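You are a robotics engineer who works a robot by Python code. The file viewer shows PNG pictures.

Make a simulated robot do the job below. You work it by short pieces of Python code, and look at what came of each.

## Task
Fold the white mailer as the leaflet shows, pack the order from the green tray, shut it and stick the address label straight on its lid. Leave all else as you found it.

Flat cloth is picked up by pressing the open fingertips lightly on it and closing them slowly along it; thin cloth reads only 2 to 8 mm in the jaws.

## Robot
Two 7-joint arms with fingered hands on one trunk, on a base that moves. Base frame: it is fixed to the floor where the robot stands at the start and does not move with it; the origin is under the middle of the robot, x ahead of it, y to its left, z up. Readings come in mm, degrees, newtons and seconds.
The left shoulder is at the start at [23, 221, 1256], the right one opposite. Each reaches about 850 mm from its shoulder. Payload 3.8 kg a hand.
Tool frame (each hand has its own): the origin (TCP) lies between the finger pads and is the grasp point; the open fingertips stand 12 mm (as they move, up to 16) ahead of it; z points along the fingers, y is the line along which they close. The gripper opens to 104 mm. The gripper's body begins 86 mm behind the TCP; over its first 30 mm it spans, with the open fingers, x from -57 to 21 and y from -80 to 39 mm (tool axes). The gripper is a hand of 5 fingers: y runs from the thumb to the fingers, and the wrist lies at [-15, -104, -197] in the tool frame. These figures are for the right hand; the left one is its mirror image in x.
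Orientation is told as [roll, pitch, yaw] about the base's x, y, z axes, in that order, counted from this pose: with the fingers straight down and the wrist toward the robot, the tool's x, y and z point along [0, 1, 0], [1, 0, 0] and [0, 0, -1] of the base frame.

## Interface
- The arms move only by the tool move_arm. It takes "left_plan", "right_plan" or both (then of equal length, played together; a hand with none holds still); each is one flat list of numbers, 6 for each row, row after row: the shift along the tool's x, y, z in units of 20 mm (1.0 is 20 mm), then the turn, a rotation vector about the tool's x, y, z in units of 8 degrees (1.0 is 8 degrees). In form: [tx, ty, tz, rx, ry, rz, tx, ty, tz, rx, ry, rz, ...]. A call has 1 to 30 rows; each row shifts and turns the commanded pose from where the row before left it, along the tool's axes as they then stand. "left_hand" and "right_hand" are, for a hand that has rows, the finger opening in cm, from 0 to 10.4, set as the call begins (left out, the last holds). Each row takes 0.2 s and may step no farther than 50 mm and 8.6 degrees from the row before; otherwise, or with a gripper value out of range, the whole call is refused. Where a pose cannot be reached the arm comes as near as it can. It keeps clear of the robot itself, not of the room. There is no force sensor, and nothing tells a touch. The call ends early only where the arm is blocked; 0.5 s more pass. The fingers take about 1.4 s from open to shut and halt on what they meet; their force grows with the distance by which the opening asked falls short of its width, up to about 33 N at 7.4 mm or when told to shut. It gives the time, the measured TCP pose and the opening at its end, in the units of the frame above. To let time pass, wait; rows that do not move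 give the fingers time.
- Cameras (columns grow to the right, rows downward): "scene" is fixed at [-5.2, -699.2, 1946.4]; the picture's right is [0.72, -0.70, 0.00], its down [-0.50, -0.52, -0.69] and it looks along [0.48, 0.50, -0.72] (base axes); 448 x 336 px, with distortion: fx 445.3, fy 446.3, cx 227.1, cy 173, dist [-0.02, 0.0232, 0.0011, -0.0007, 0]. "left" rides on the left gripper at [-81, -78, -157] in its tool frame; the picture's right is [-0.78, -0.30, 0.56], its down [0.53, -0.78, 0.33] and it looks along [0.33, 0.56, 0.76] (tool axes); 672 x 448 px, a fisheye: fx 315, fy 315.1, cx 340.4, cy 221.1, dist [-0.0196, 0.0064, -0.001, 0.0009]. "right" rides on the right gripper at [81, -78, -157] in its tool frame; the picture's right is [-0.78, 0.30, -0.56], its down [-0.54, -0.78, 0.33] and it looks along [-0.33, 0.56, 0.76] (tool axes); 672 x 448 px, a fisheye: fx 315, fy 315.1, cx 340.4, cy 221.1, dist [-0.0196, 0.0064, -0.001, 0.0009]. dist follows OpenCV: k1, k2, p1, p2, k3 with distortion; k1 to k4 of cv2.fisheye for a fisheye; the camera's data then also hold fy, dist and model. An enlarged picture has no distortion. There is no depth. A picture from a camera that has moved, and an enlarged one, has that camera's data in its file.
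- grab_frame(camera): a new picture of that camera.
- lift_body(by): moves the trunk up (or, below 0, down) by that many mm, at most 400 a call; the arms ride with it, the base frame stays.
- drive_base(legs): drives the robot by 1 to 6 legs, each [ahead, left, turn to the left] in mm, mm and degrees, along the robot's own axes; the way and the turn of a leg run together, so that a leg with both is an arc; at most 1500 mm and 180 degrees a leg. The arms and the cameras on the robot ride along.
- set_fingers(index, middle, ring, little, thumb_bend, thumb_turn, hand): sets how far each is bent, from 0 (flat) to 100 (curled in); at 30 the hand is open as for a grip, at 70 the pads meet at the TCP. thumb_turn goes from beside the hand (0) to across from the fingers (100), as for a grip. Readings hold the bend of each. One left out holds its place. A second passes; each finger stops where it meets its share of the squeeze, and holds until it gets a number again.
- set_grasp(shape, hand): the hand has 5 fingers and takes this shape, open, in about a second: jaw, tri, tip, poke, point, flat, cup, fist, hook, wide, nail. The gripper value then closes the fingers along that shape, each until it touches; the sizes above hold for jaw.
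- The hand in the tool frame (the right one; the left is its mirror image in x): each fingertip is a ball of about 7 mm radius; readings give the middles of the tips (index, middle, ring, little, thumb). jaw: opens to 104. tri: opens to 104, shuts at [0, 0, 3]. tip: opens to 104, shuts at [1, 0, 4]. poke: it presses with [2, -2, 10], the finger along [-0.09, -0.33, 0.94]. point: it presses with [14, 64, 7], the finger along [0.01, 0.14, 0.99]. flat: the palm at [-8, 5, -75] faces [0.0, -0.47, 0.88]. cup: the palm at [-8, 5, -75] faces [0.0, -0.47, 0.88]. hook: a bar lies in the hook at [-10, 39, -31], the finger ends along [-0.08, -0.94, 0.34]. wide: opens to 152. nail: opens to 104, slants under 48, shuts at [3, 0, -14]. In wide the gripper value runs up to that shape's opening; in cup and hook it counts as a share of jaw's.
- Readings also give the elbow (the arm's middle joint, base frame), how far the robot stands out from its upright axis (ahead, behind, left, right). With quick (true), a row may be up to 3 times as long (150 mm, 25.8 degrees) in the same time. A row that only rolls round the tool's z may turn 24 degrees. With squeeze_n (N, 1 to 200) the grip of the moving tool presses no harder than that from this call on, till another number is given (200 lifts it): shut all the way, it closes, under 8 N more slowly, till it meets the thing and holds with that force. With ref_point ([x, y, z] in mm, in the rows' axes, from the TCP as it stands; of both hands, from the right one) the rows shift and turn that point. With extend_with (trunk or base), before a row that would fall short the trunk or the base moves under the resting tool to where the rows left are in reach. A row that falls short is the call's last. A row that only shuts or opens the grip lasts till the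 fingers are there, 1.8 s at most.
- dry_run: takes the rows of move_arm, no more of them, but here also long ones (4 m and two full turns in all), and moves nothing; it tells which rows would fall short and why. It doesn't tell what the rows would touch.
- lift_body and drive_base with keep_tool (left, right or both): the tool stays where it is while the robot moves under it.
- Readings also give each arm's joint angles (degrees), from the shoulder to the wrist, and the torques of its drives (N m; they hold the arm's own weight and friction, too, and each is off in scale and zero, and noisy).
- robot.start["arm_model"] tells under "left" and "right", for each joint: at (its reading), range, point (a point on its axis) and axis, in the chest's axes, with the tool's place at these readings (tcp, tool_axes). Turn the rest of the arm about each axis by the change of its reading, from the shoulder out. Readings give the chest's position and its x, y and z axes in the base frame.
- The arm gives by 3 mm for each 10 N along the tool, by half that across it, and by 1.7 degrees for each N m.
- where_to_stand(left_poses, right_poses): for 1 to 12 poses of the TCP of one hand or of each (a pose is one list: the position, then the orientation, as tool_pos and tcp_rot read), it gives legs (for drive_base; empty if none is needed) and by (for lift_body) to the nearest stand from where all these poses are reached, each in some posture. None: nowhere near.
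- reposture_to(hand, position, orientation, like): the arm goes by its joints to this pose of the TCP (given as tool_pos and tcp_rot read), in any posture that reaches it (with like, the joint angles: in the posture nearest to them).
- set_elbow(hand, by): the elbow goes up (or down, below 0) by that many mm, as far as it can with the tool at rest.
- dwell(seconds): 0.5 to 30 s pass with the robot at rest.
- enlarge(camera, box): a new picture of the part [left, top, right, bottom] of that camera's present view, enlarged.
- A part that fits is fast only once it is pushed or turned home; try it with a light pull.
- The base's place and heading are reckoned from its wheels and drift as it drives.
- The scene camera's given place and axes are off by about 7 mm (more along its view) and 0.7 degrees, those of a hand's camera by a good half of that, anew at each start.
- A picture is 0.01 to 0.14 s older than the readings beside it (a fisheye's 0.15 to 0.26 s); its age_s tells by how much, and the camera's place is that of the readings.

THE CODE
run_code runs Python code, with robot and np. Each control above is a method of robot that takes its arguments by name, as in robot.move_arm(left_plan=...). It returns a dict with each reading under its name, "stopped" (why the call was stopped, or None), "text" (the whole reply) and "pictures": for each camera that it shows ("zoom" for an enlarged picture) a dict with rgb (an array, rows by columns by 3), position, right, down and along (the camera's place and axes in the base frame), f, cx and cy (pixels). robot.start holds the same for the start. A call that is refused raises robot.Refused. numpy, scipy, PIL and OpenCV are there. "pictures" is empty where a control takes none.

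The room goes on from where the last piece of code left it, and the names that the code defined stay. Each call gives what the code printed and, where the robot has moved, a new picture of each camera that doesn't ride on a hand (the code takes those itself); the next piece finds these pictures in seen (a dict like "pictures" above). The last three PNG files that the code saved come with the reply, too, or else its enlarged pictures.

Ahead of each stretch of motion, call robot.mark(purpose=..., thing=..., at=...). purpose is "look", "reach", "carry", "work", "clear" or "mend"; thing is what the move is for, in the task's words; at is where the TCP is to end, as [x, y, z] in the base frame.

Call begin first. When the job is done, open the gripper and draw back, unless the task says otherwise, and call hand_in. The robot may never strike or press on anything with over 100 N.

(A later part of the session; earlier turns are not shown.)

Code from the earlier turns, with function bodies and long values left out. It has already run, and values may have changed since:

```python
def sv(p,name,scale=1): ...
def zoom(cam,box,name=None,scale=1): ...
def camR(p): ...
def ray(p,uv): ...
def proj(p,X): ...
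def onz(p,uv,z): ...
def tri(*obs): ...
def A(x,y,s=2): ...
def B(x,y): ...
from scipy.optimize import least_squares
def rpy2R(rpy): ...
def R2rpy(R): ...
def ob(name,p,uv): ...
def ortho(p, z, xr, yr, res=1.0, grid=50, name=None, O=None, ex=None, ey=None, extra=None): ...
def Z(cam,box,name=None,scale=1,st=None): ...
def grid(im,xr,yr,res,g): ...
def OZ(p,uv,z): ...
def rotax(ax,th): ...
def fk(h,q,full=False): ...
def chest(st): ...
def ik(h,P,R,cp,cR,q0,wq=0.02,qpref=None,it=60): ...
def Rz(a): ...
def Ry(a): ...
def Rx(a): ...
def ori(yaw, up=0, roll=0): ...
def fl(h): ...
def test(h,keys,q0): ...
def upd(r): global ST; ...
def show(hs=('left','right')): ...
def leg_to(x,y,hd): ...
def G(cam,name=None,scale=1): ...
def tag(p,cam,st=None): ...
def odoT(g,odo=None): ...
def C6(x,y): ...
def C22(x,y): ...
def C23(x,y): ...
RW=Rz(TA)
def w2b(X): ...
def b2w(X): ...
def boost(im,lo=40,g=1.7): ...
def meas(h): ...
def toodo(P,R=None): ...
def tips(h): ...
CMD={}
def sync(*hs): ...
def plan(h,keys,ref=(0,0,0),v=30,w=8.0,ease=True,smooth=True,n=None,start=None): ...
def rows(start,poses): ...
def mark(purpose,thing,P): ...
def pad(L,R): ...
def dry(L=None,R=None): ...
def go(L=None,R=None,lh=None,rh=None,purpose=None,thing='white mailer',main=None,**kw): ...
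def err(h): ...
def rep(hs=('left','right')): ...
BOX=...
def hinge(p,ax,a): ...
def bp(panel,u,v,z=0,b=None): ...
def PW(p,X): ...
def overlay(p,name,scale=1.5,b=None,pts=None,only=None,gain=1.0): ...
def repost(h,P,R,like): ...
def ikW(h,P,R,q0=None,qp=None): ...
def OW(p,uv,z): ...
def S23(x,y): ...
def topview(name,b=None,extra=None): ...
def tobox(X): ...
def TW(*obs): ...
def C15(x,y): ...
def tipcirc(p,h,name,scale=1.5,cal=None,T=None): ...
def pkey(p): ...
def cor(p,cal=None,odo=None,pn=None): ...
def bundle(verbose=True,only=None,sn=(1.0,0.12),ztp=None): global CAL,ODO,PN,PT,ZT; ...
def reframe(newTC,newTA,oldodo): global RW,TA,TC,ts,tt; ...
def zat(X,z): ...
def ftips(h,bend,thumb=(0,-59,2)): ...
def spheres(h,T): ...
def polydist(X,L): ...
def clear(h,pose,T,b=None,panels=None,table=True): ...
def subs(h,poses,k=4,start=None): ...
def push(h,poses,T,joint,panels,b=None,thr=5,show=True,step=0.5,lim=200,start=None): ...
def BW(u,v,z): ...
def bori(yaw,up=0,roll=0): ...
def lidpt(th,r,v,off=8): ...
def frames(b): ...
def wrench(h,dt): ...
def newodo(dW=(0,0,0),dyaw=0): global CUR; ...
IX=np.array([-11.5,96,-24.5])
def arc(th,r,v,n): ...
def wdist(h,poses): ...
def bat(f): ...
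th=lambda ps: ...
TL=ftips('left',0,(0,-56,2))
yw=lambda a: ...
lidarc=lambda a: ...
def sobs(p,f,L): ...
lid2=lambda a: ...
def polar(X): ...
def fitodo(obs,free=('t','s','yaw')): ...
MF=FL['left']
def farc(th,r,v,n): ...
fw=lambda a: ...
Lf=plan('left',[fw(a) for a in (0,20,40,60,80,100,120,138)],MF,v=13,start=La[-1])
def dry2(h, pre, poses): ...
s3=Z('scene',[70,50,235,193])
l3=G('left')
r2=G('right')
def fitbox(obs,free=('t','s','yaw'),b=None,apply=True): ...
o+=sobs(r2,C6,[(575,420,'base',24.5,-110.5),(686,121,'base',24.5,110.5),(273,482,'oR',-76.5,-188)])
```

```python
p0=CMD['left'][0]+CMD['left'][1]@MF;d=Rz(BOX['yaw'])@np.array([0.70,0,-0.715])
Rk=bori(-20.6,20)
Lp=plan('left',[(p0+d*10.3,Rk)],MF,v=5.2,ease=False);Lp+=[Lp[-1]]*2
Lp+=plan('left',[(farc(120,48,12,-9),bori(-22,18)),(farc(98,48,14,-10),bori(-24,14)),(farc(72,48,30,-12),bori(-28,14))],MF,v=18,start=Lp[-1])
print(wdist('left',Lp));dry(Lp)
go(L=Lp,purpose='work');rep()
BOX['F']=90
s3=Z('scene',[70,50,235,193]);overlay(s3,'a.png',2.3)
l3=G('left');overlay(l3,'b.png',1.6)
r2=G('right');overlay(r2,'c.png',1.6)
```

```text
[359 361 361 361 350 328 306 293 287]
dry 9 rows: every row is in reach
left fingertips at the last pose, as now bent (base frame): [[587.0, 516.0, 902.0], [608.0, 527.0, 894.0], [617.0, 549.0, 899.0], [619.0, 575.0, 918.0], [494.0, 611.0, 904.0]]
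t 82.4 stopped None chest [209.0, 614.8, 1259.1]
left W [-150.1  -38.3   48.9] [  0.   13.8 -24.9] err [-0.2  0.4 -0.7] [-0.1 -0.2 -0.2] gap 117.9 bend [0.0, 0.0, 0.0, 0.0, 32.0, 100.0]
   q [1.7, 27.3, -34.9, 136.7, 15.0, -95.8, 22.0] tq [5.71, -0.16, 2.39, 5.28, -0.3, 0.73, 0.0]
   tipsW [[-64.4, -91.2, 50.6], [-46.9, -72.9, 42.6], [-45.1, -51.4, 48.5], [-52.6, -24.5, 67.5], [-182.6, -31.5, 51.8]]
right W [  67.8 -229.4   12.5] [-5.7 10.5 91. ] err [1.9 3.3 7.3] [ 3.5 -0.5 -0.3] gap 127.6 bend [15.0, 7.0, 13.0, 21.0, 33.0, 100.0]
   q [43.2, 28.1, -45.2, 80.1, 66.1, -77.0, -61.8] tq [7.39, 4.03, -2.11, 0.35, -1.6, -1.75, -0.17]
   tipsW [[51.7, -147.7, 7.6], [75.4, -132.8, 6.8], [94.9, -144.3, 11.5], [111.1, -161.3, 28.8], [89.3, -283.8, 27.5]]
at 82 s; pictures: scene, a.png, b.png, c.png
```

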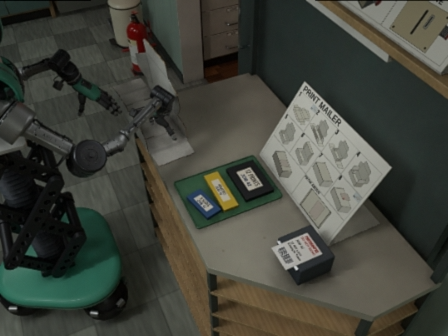

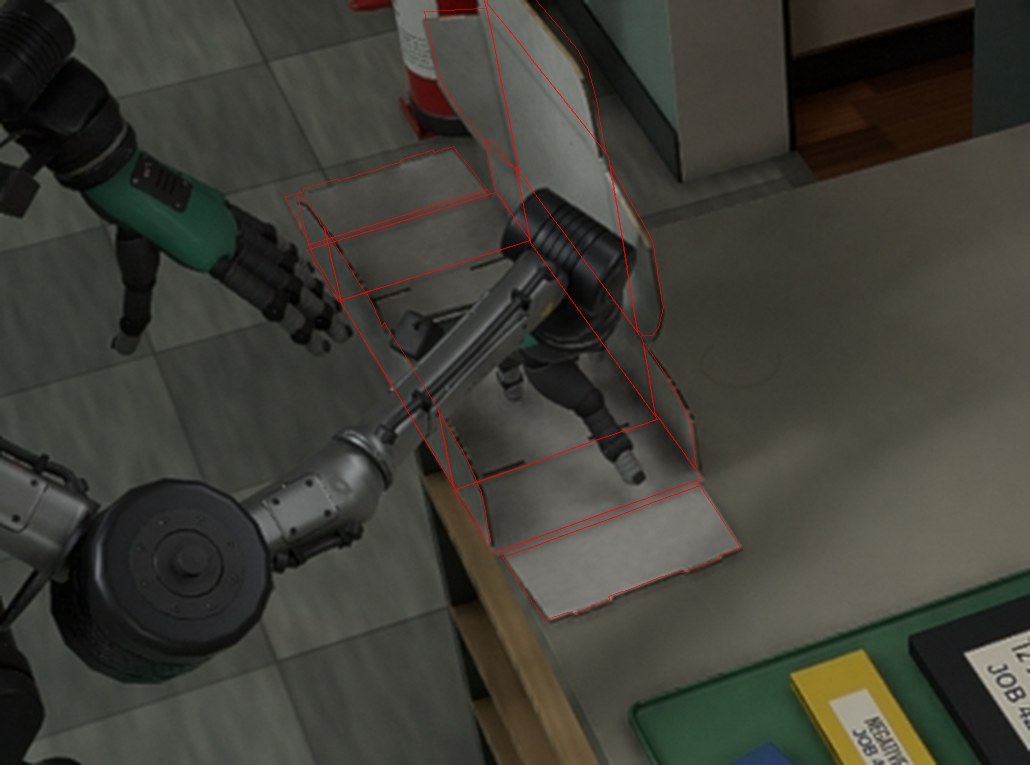

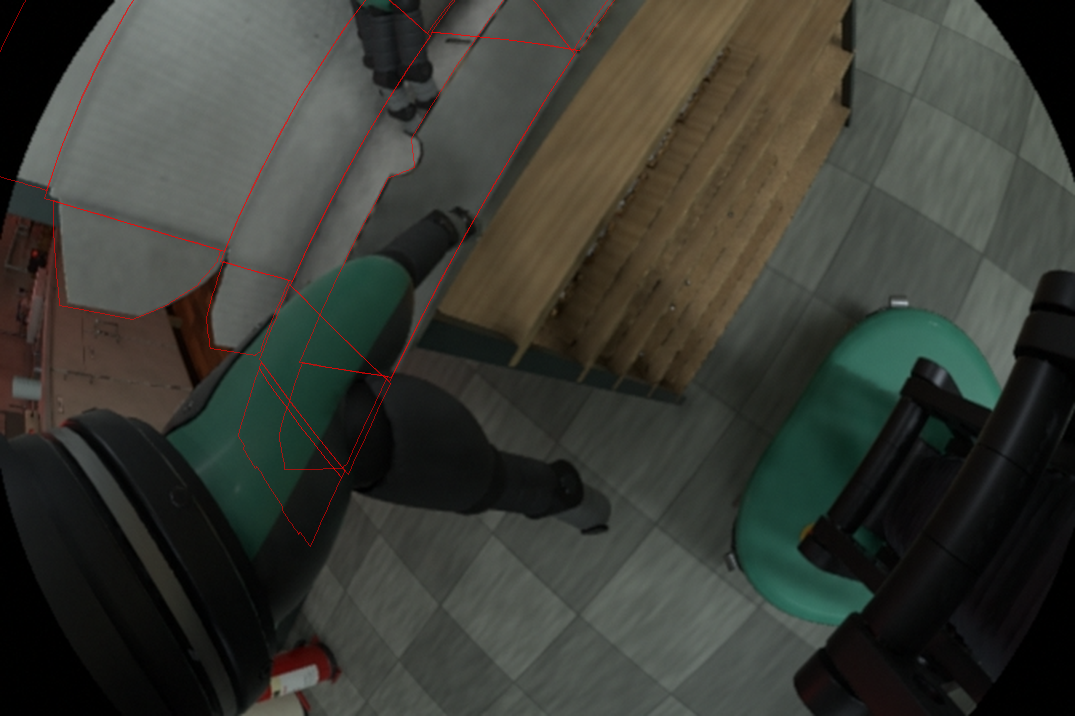

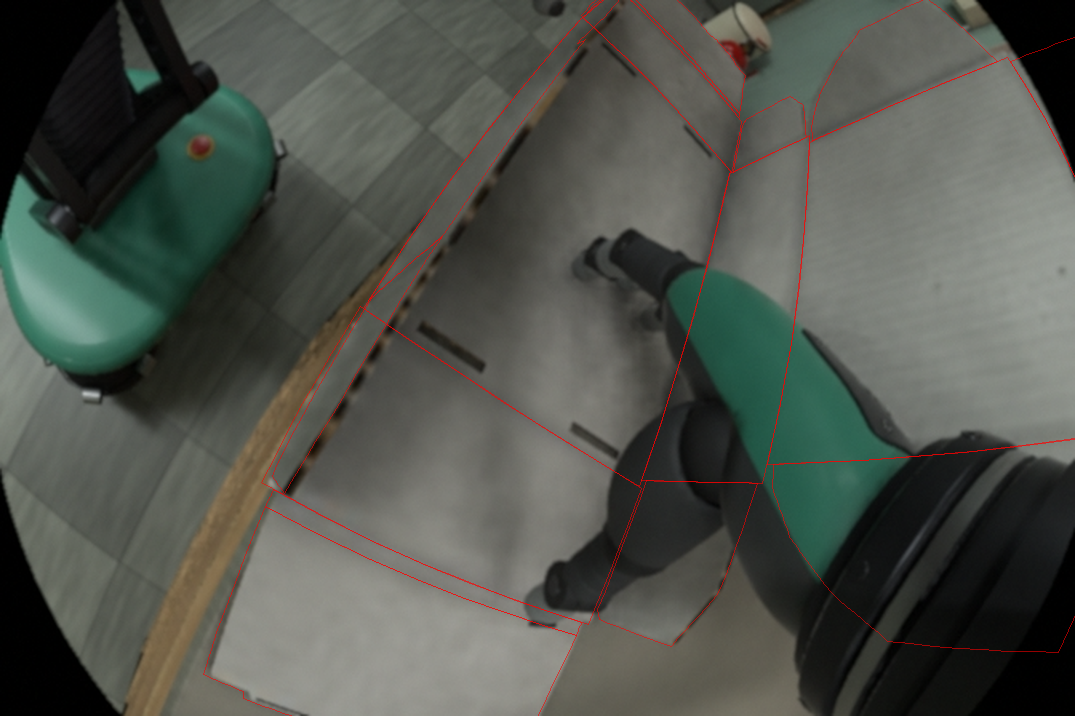

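```python
o=sobs(s3,S23,[(550,620,'iR',-69.3,-262),(740,549,'iR',69.3,-262),(451,151,'iL',69.3,262),(424,19,'wL',263,166),(302,202,'eFL',-126.5,184),(392,293,'base',-39.5,110.5)])
o+=sobs(l3,C6,[(458,41,'base',39.5,-110.5),(227,248,'lid',146,106),(50,194,'lid',290,106),(66,306,'wL',263,166),(214,348,'eBL',126.5,184),(390,176,'F',-144,11),(413,133,'F',-144,-11)])
o+=sobs(r2,C6,[(452,346,'base',-39.5,-110.5),(620,60,'base',-39.5,110.5),(697,141,'base',39.5,110.5),(210,675,'iR',-69.3,-262),(810,136,'lid',146,106),(675,643,'eBR',126.5,-184),(286,492,'eFR',-126.5,-184)])
fitbox(o,free=('t','s','yaw','F','B'))
def rest(a): return max(0,(a-8)*0.70)
EARP={'eFL':['eFL'],'eBL':['eBL'],'eFR':['eFR'],'eBR':['eBR']}
def sim(h,poses,T,joints,b=None,mx=None,thr=4,start=None,show=True):
    b=dict(b or BOX);mx=dict(mx or {j:(b[j]/0.7+8 if b[j]>0 else 0) for j in joints});i=0
    for ps,last in subs(h,poses,5,start):
        for j,pan in joints.items():
            free=lambda a:min(v[0] for v in clear(h,ps,T,dict(b,**{j:a}),pan,False).values())>=0
            k=0
            while not free(b[j]) and k<60: b[j]+=0.5;k+=1
            if k>=60: print('JAM',j,i)
            mx[j]=max(mx[j],b[j])
            while k==0 and b[j]-1>=rest(mx[j]) and free(b[j]-1): b[j]-=1
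        if last:
            if show: print(i,{j:round(b[j]) for j in joints},{k:v for k,v in clear(h,ps,T,b).items() if v[0]<thr})
            i+=1
    return b,mx
def earpt(phi,d,h,fb=-1,g=1,off=9):
    a=np.radians(phi);return BW(fb*(75-d*np.sin(a)+off*np.cos(a)),g*(114+d*np.cos(a)+off*np.sin(a)),h)
E1=plan('left',[(BW(-122,85,42),bori(-36,12)),(BW(-116,145,40),bori(-46,10)),(BW(-92,154,38),bori(-50,9)),(earpt(40,50,38),bori(-62,8)),(earpt(80,50,38),bori(-74,7)),(earpt(110,50,38),bori(-82,6)),(earpt(137,50,38),bori(-86,6))],IX,v=24)
b1,m1=sim('left',E1,TL,{'eFL':['eFL']})
print(wdist('left',E1))
```

```text
{'t': 56.0, 's': -97.9, 'yaw': 3.5, 'F': 89.1, 'B': 92.8} res [0.6 0.6 1.1 1.7 1.4 0.7 2.4 2.3 3.8 3.8 2.2 1.  3.4 1.  0.8 1.1 1.9 3.3 1.8 2.2]
0 {'eFL': 0} {}
1 {'eFL': 0} {}
2 {'eFL': 0} {}
3 {'eFL': 0} {}
4 {'eFL': 0} {}
5 {'eFL': 1} {'eFL': (-0.0, 'ring', [-112, 175, -8])}
6 {'eFL': 21} {'eFL': (0.1, 'ring', [-110, 182, -8])}
7 {'eFL': 40} {'eFL': (0.2, 'middle', [-105, 170, -8])}
8 {'eFL': 56} {'eFL': (0.4, 'middle', [-105, 183, -8])}
9 {'eFL': 76} {'eFL': (0.4, 'middle', [-104, 187, -8])}
10 {'eFL': 96} {'eFL': (0.1, 'middle', [-105, 188, -7])}
11 {'eFL': 120} {'eFL': (0.3, 'index', [-110, 165, -8])}
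12 {'eFL': 135} {'eFL': (0.2, 'index', [-110, 165, -8])}
[282 276 274 278 286 302 332 369 409 441 465 477 476]
at 82 s; pictures: none, as the robot has not moved
```

```python
E1b=plan('left',[(BW(-26,112,38),bori(-84,6)),(BW(-16,160,40),bori(-80,6)),(BW(30,206,42),bori(-78,6)),(BW(84,208,40),bori(-78,6)),(BW(94,172,38),bori(-78,6))],IX,v=32,start=E1[-1])
b2,m2=sim('left',E1b,TL,{'eFL':['eFL'],'eBL':['eBL']},b1,dict(m1,eBL=0),start=E1[-1],thr=7)
print(wdist('left',E1b));r=dry(E1+[E1[-1]]+E1b)
if 'short' not in r['text']:
    go(L=E1+[E1[-1]],purpose='work')
    r2a=G('right');BOX['eFL']=135;overlay(r2a,'c.png',1.6);l3a=G('left');overlay(l3a,'b.png',1.6)
    rep(['left'])
```

```text
0 {'eFL': 117, 'eBL': 0} {'eFL': (0.2, 'index', [-110, 162, -8])}
1 {'eFL': 89, 'eBL': 0} {'eFL': (0.4, 'middle', [-105, 190, -6])}
2 {'eFL': 89, 'eBL': 0} {}
3 {'eFL': 89, 'eBL': 0} {}
4 {'eFL': 89, 'eBL': 0} {}
5 {'eFL': 89, 'eBL': 0} {}
6 {'eFL': 89, 'eBL': 0} {}
7 {'eFL': 89, 'eBL': 0} {}
8 {'eFL': 89, 'eBL': 0} {}
[478 482 485 501 524 550 577 587 584]
dry 23 rows: every row is in reach
left fingertips at the last pose, as now bent (base frame): [[834.0, 613.0, 889.0], [857.0, 602.0, 883.0], [878.0, 609.0, 888.0], [900.0, 628.0, 903.0], [846.0, 744.0, 872.0]]
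t 86.5 stopped None chest [209.2, 615.1, 1259.1]
left W [13.7 82.9 24.3] [  0.1   5.7 -82.5] err [-1.4  0.8  0.7] [-0.3 -0.1  0. ] gap 110.3 bend [7.0, 0.0, 0.0, 0.0, 32.0, 100.0]
   q [28.1, 38.5, -28.0, 92.0, 71.7, -82.1, -59.9] tq [12.16, 3.58, 4.92, 4.49, 0.72, 0.57, -0.04]
   tipsW [[13.0, -9.6, 33.4], [38.9, -22.4, 32.8], [59.5, -11.3, 39.0], [77.1, 11.4, 54.4], [2.0, 114.1, 22.6]]
at 87 s; pictures: scene, c.png, b.png
```

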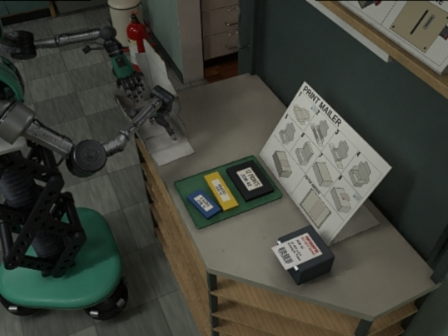

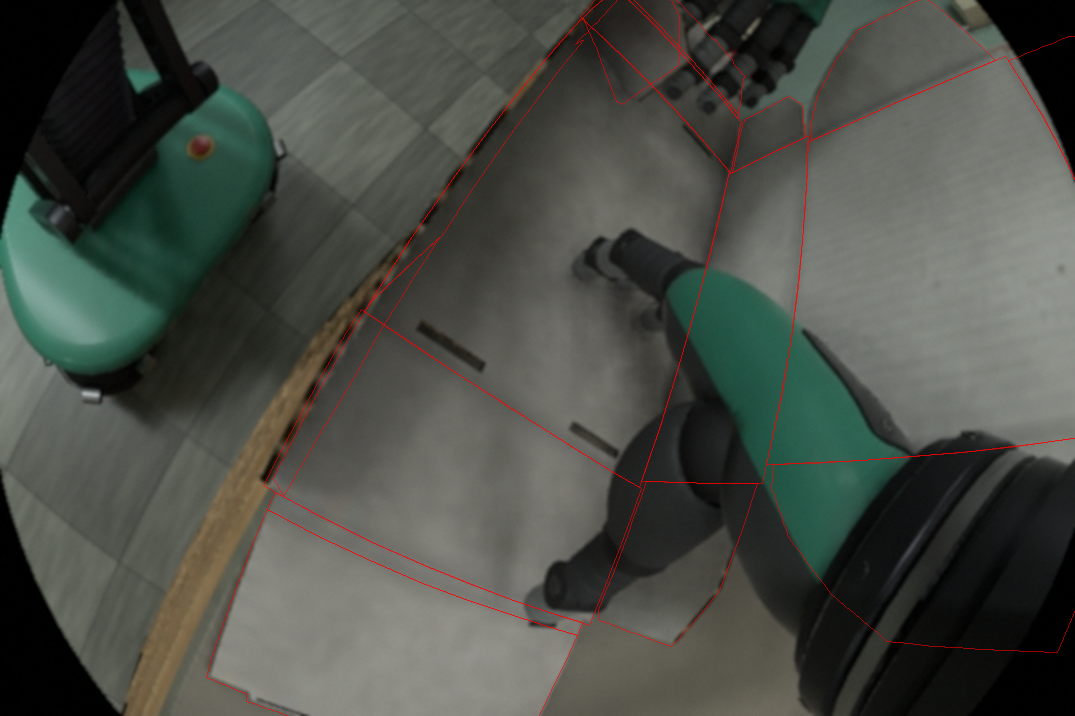

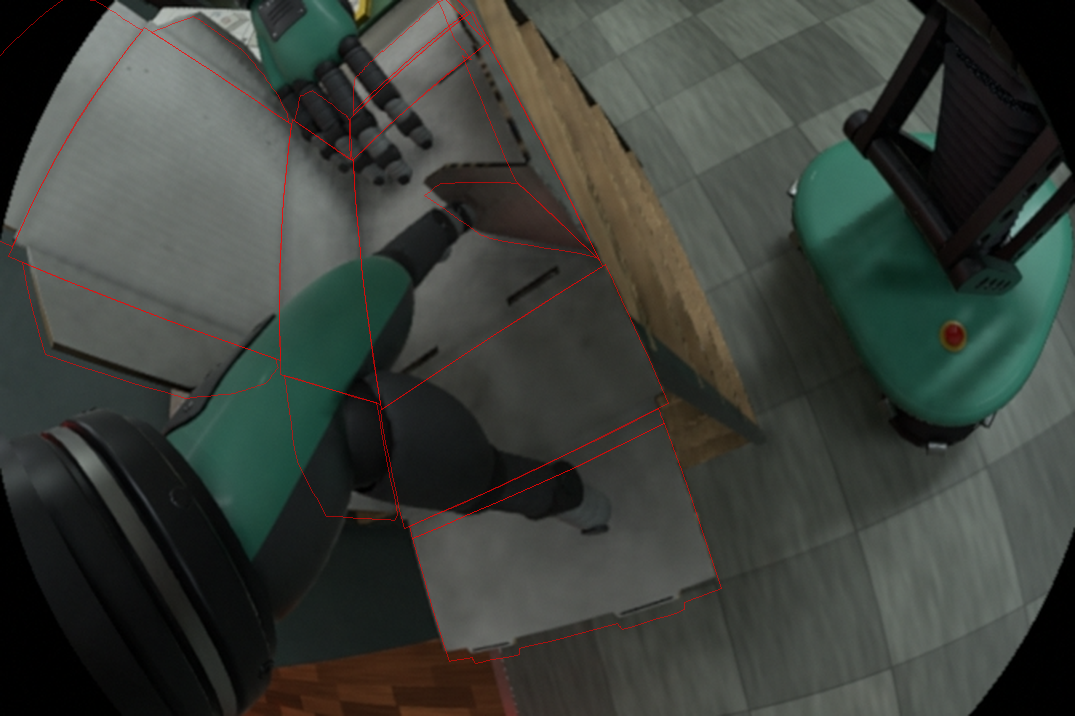

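```python
lz=Z('left',[240,70,420,250]);overlay(lz,'a.png',1.5,gain=1.4,only=['base','F','eFL'])
rz=Z('right',[340,0,480,110]);overlay(rz,'b.png',1.5,gain=1.4,only=['base','F','eFL'])
```

```text
at 87 s; pictures: a.png, b.png
```

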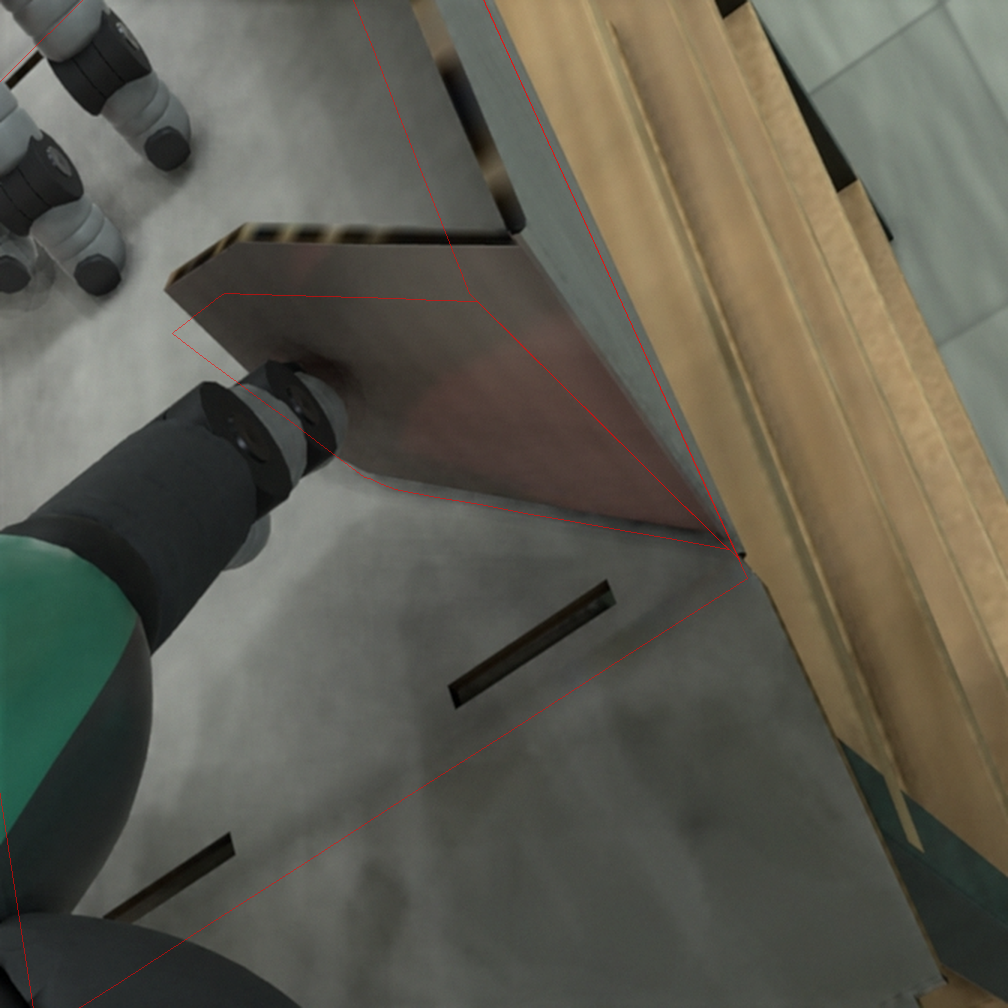

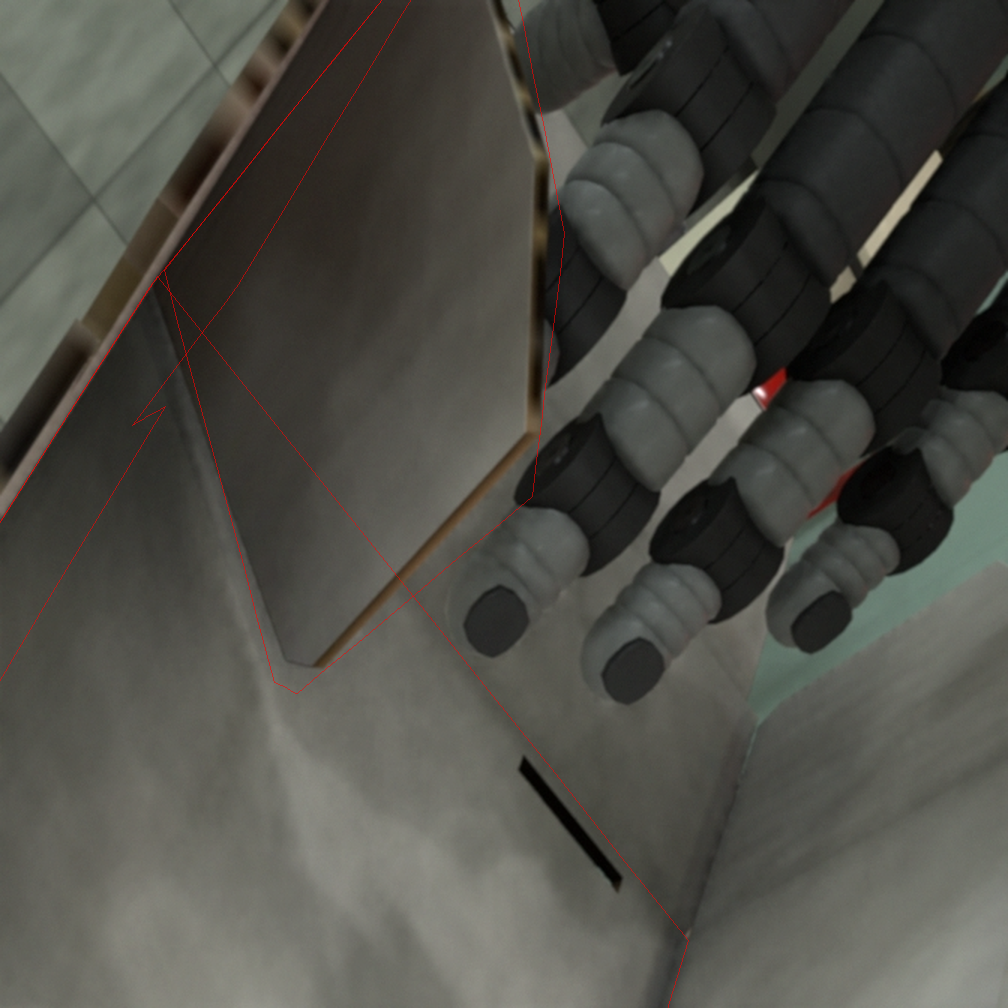

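```python
go(L=E1b,purpose='reach');rep(['left'])
BOX['eFL']=88
l3=G('left');overlay(l3,'b.png',1.6,gain=1.3)
r2=G('right');overlay(r2,'c.png',1.6,gain=1.3)
```

```text
t 89.3 stopped None chest [209.0, 615.2, 1259.1]
left W [121.1 179.5  22.8] [  0.1   5.9 -74.6] err [-3.   2.4 -0.8] [-0.1 -0.1 -0.1] gap 118.0 bend [0.0, 0.0, 0.0, 0.0, 32.0, 100.0]
   q [48.7, 30.9, -28.0, 52.7, 70.9, -82.8, -76.4] tq [16.0, 4.12, 4.66, 4.28, 0.69, 0.33, -0.02]
   tipsW [[135.6, 81.6, 38.4], [160.5, 78.6, 30.9], [179.4, 92.4, 37.1], [193.7, 117.3, 52.6], [105.2, 208.7, 21.2]]
at 89 s; pictures: scene, b.png, c.png
```

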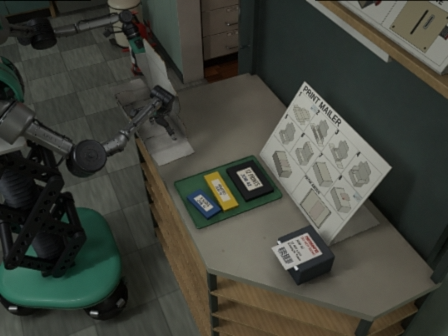

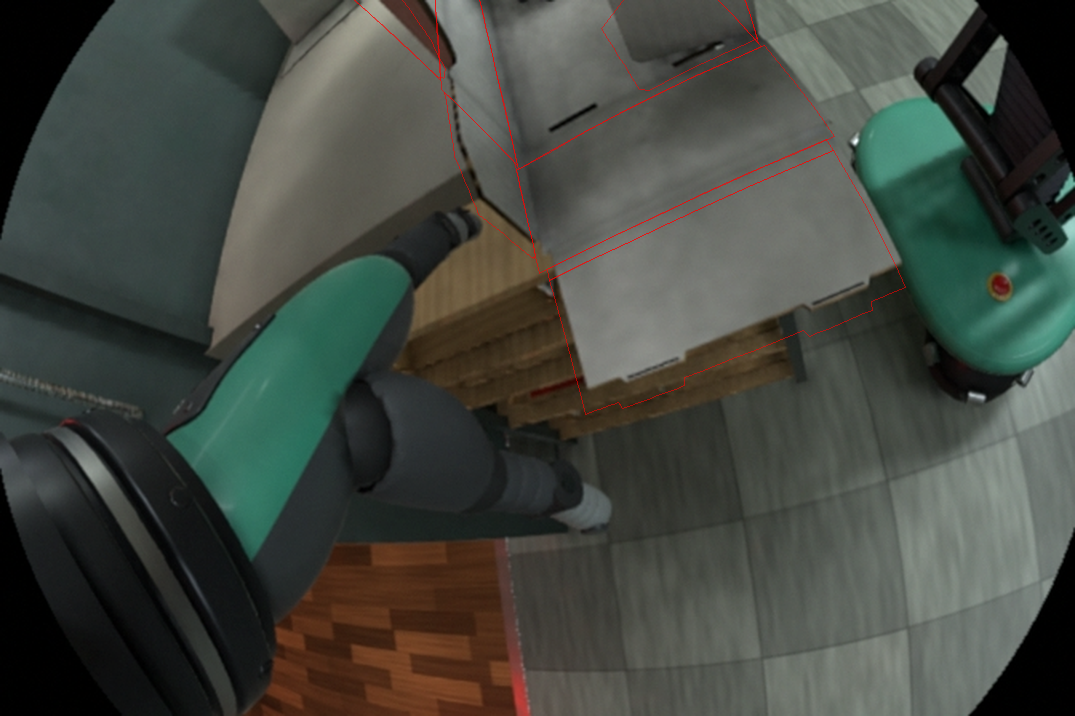

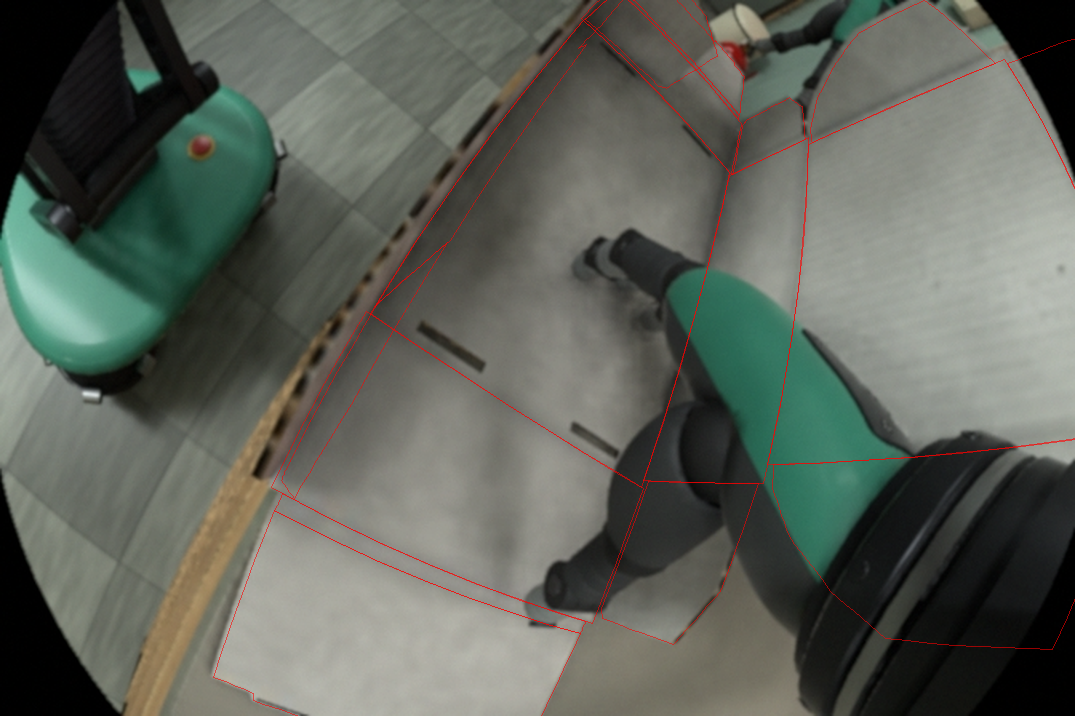

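```python
lz=Z('left',[300,0,500,90]);overlay(lz,'a.png',1.5,gain=1.4,only=['base','F','eFL','B','eBL'])
rz=Z('right',[340,0,480,110]);overlay(rz,'b.png',1.5,gain=1.4,only=['base','F','eFL'])
s3=Z('scene',[110,65,200,150]);overlay(s3,'c.png',2.3,gain=1.3)
```

```text
at 89 s; pictures: a.png, b.png, c.png
```

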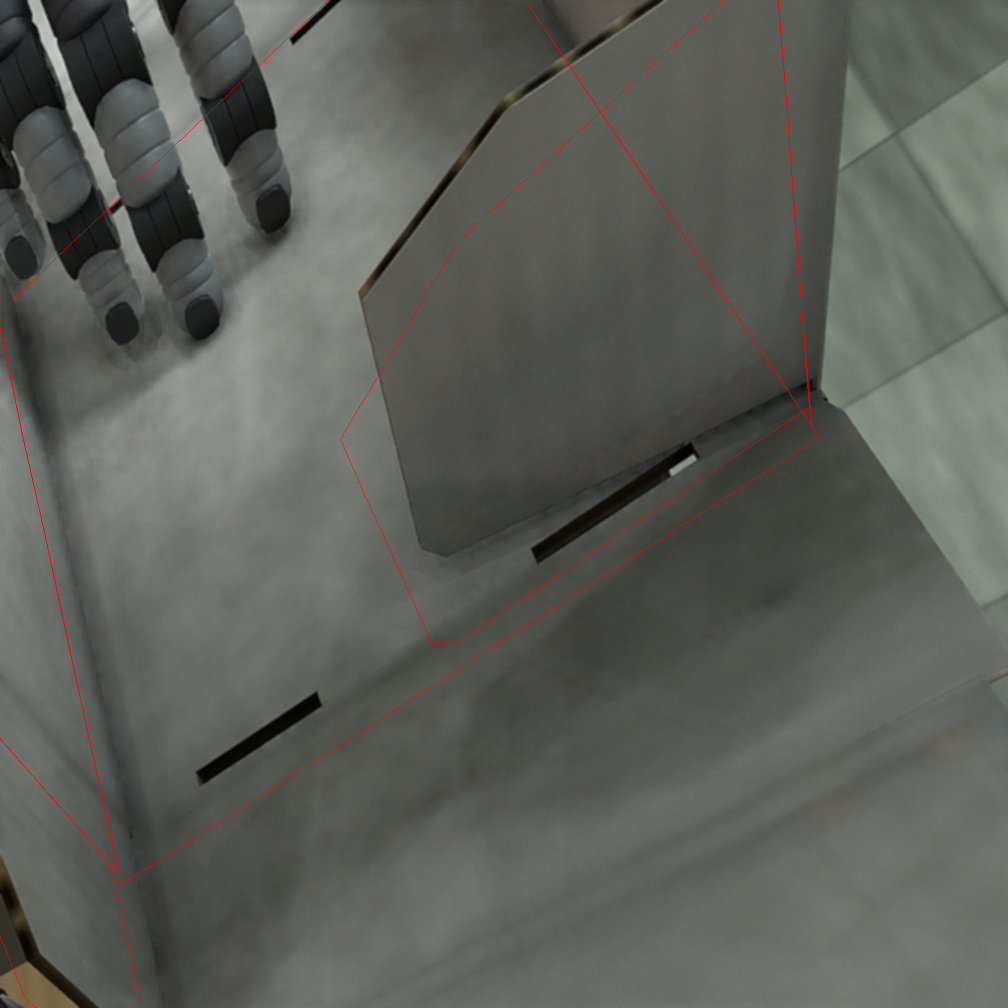

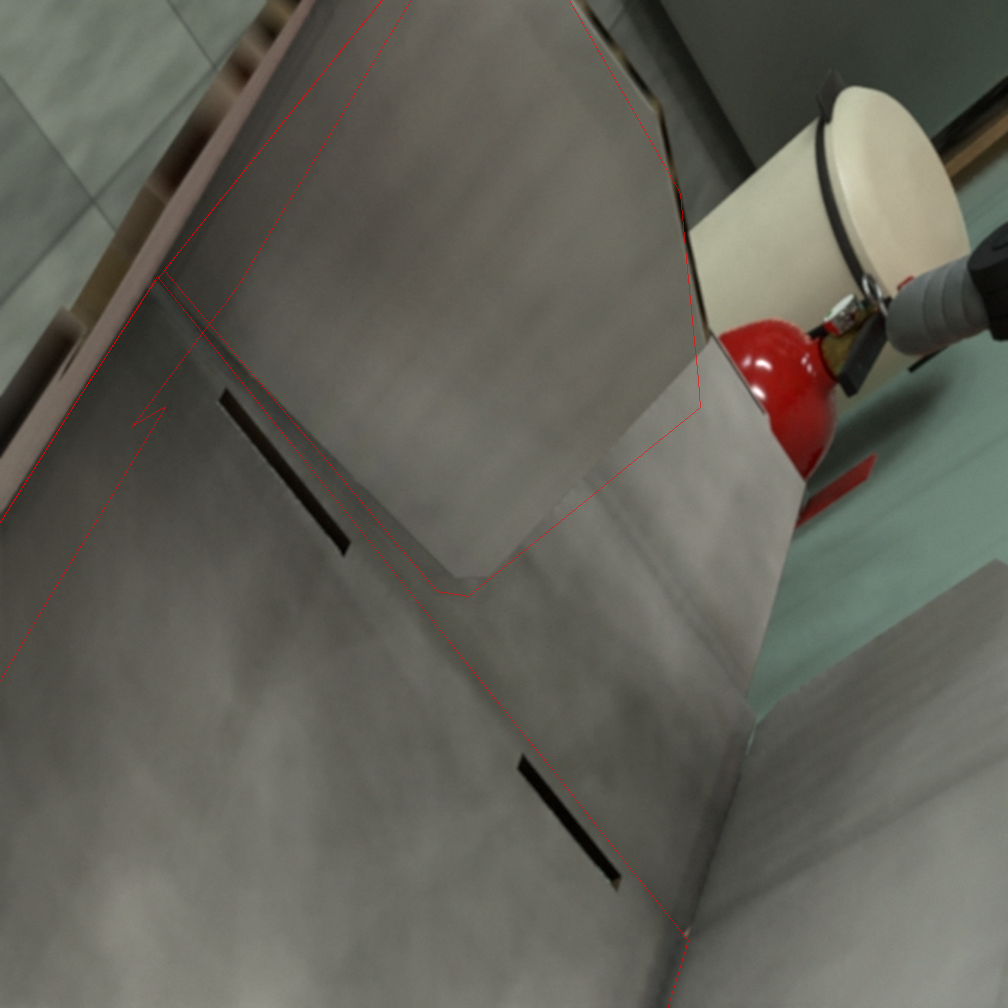

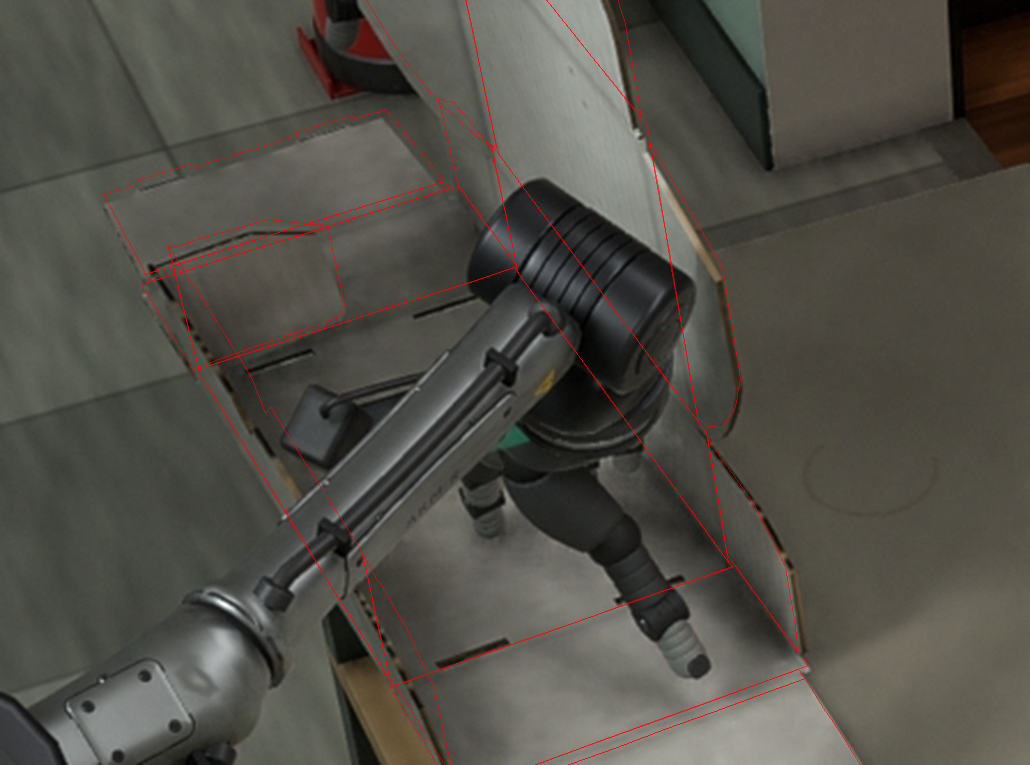

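```python
DEL={'left':np.zeros(3),'right':np.zeros(3)}
def fitd(obs,free,apply=True,sd=4.,b=None):
    b=dict(b or BOX);hs=[h for h in DEL if any(o[0]['cam']==h for o in obs)];n=3*len(hs)
    def res(x):
        bb=dict(b);bb.update(zip(free,x[n:]));F=frames(bb);d=dict(zip(hs,x[:n].reshape(-1,3)));d['scene']=0
        return np.concatenate([(PW(p,(F[k]@[u,v,0,1])[:3]-d[p['cam']])[0]-np.array(uv))/max(1,cor(p)['f']/np.linalg.norm(cor(p)['position']-w2b([b['t'],b['s'],0]))*0.6) for p,uv,k,u,v in obs]+[x[:n]/sd])
    s=least_squares(res,[0]*n+[b[k] for k in free],loss='soft_l1',f_scale=2);b.update(zip(free,map(float,s.x[n:])))
    d=dict(zip(hs,s.x[:n].reshape(-1,3)))
    print({k:round(b[k],1) for k in free},'hand offsets',d,'res',np.abs(s.fun[:len(s.fun)-n]).reshape(-1,2).max(1))
    if apply: BOX.update(b);DEL.update(d)
    return b
_overlay=overlay
def ov(p,name,scale=1.5,b=None,pts=None,**k):
    bb=dict(b or BOX);d=DEL.get(p['cam'],np.zeros(3));bb['t']-=d[0];bb['s']-=d[1];bb['z']-=d[2]
    _overlay(p,name,scale,bb,None if pts is None else np.array(pts)-d,**k)
o=sobs(lz,C15,[(534,555,'base',-24,110.5),(696,449,'base',-55,110.5),(319,699,'base',24,110.5),(199,778,'base',55,110.5),(361,294,'eFL',-126.5,184),(501,105,'eFL',-139.5,159),(421,549,'eFL',-82,184),(293,40,'base',-24,-110.5)])
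o+=sobs(l3,C6,[(588,387,'iL',69.3,262),(900,261,'iL',-69.3,262),(453,68,'B',145,114),(481,198,'eBL',126.5,184)])
o+=sobs(rz,C15,[(223,395,'base',-55,110.5),(348,550,'base',-24,110.5),(521,762,'base',24,110.5),(620,885,'base',55,110.5),(709,336,'eFL',-126.5,184),(660,108,'eFL',-139.5,159),(487,577,'eFL',-82,184),(76,318,'F',-144,-11),(158,190,'F',-144,11),(997,561,'eBL',126.5,184)])
o+=sobs(r2,C6,[(452,346,'base',-39.5,-110.5),(210,675,'iR',-69.3,-262),(810,136,'lid',146,106),(675,643,'eBR',126.5,-184),(257,475,'eFR',-126.5,-184)])
o+=sobs(s3,S23,[(279,361,'base',-39.5,110.5),(472,654,'base',-39.5,-110.5),(151,269,'F',-144,114),(252,233,'eFL',-139.5,159),(808,668,'oR',76.5,-188),(788,558,'eBR',126.5,-184),(708,436,'lid',146,-106),(720,278,'wR',263,-166)])
fitd(o,('t','s','yaw','F','B','eFL','lid','oL'))
ov(lz,'a.png',gain=1.4);ov(s3,'c.png',2.3,gain=1.3)
```

```text
{'t': 54.9, 's': -103.4, 'yaw': 3.4, 'F': 81.9, 'B': 91.9, 'eFL': 93.4, 'lid': 2.2, 'oL': 0.8} hand offsets {'left': array([2.4, 5. , 2. ]), 'right': array([ 1.1, -5.6,  0.1])} res [0.8 2.1 0.5 0.1 1.1 1.1 3.6 1.7 0.8 0.7 5.6 2.1 0.4 0.6 1.1 1.1 0.5 0.8 1.9 1.5 0.8 1.1 0.6 1.9 4.4 2.5 3.2 0.9 1.  4.  2.  3.2 7.7 3.4 0.1]
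at 89 s; pictures: a.png, c.png
```

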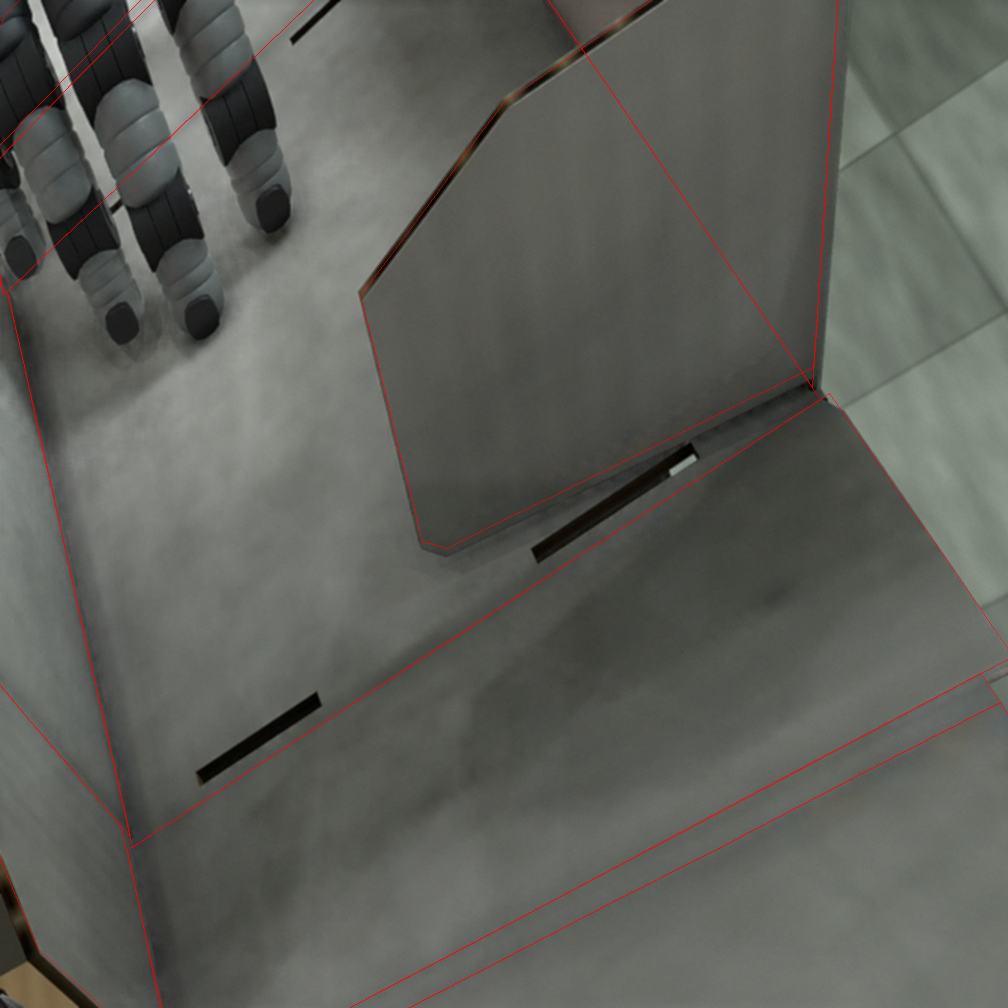

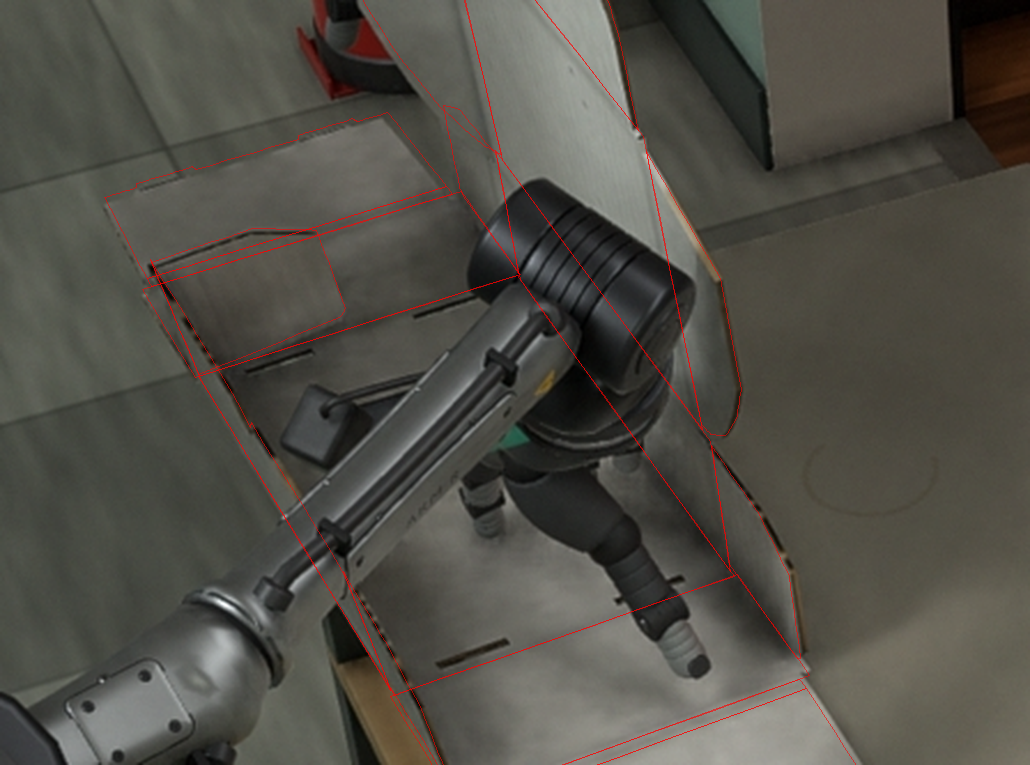

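```python
for nm,uv,z in (('index',(262,197),9),('middle',(193,303),7.5),('ring',(116,312),11)):
    X=OW(lz,[C15(*uv)],z-DEL['left'][2])[0]+DEL['left'];print(nm,tobox(X))
print('reading',tobox(tips('right')))
print('L thumb seen by right cam');v=ray(cor(rz),[C15(925,315)])[0];o_=cor(rz)['position'];T=w2b(tips('left')[4]);d=T-o_;print(RW.T@(v*(d@v)-d))
s5=Z('scene',[140,95,200,145]);tipcirc(s5,'right','a.png',2.3)
s6=Z('scene',[95,15,165,70]);tipcirc(s6,'left','b.png',2.3)
```

```text
index [ -3.  -44.2   9. ]
middle [ 21.8 -30.9   7.5]
ring [ 41.  -45.7  11. ]
reading [[  -6.   -43.8    8.1]
 [  18.7  -30.3    6.6]
 [  37.3  -42.8   12.1]
 [  52.5  -60.8   29.4]
 [  23.7 -181.9   27.9]]
L thumb seen by right cam
[-1.6  1.2  2.4]
at 89 s; pictures: a.png, b.png
```

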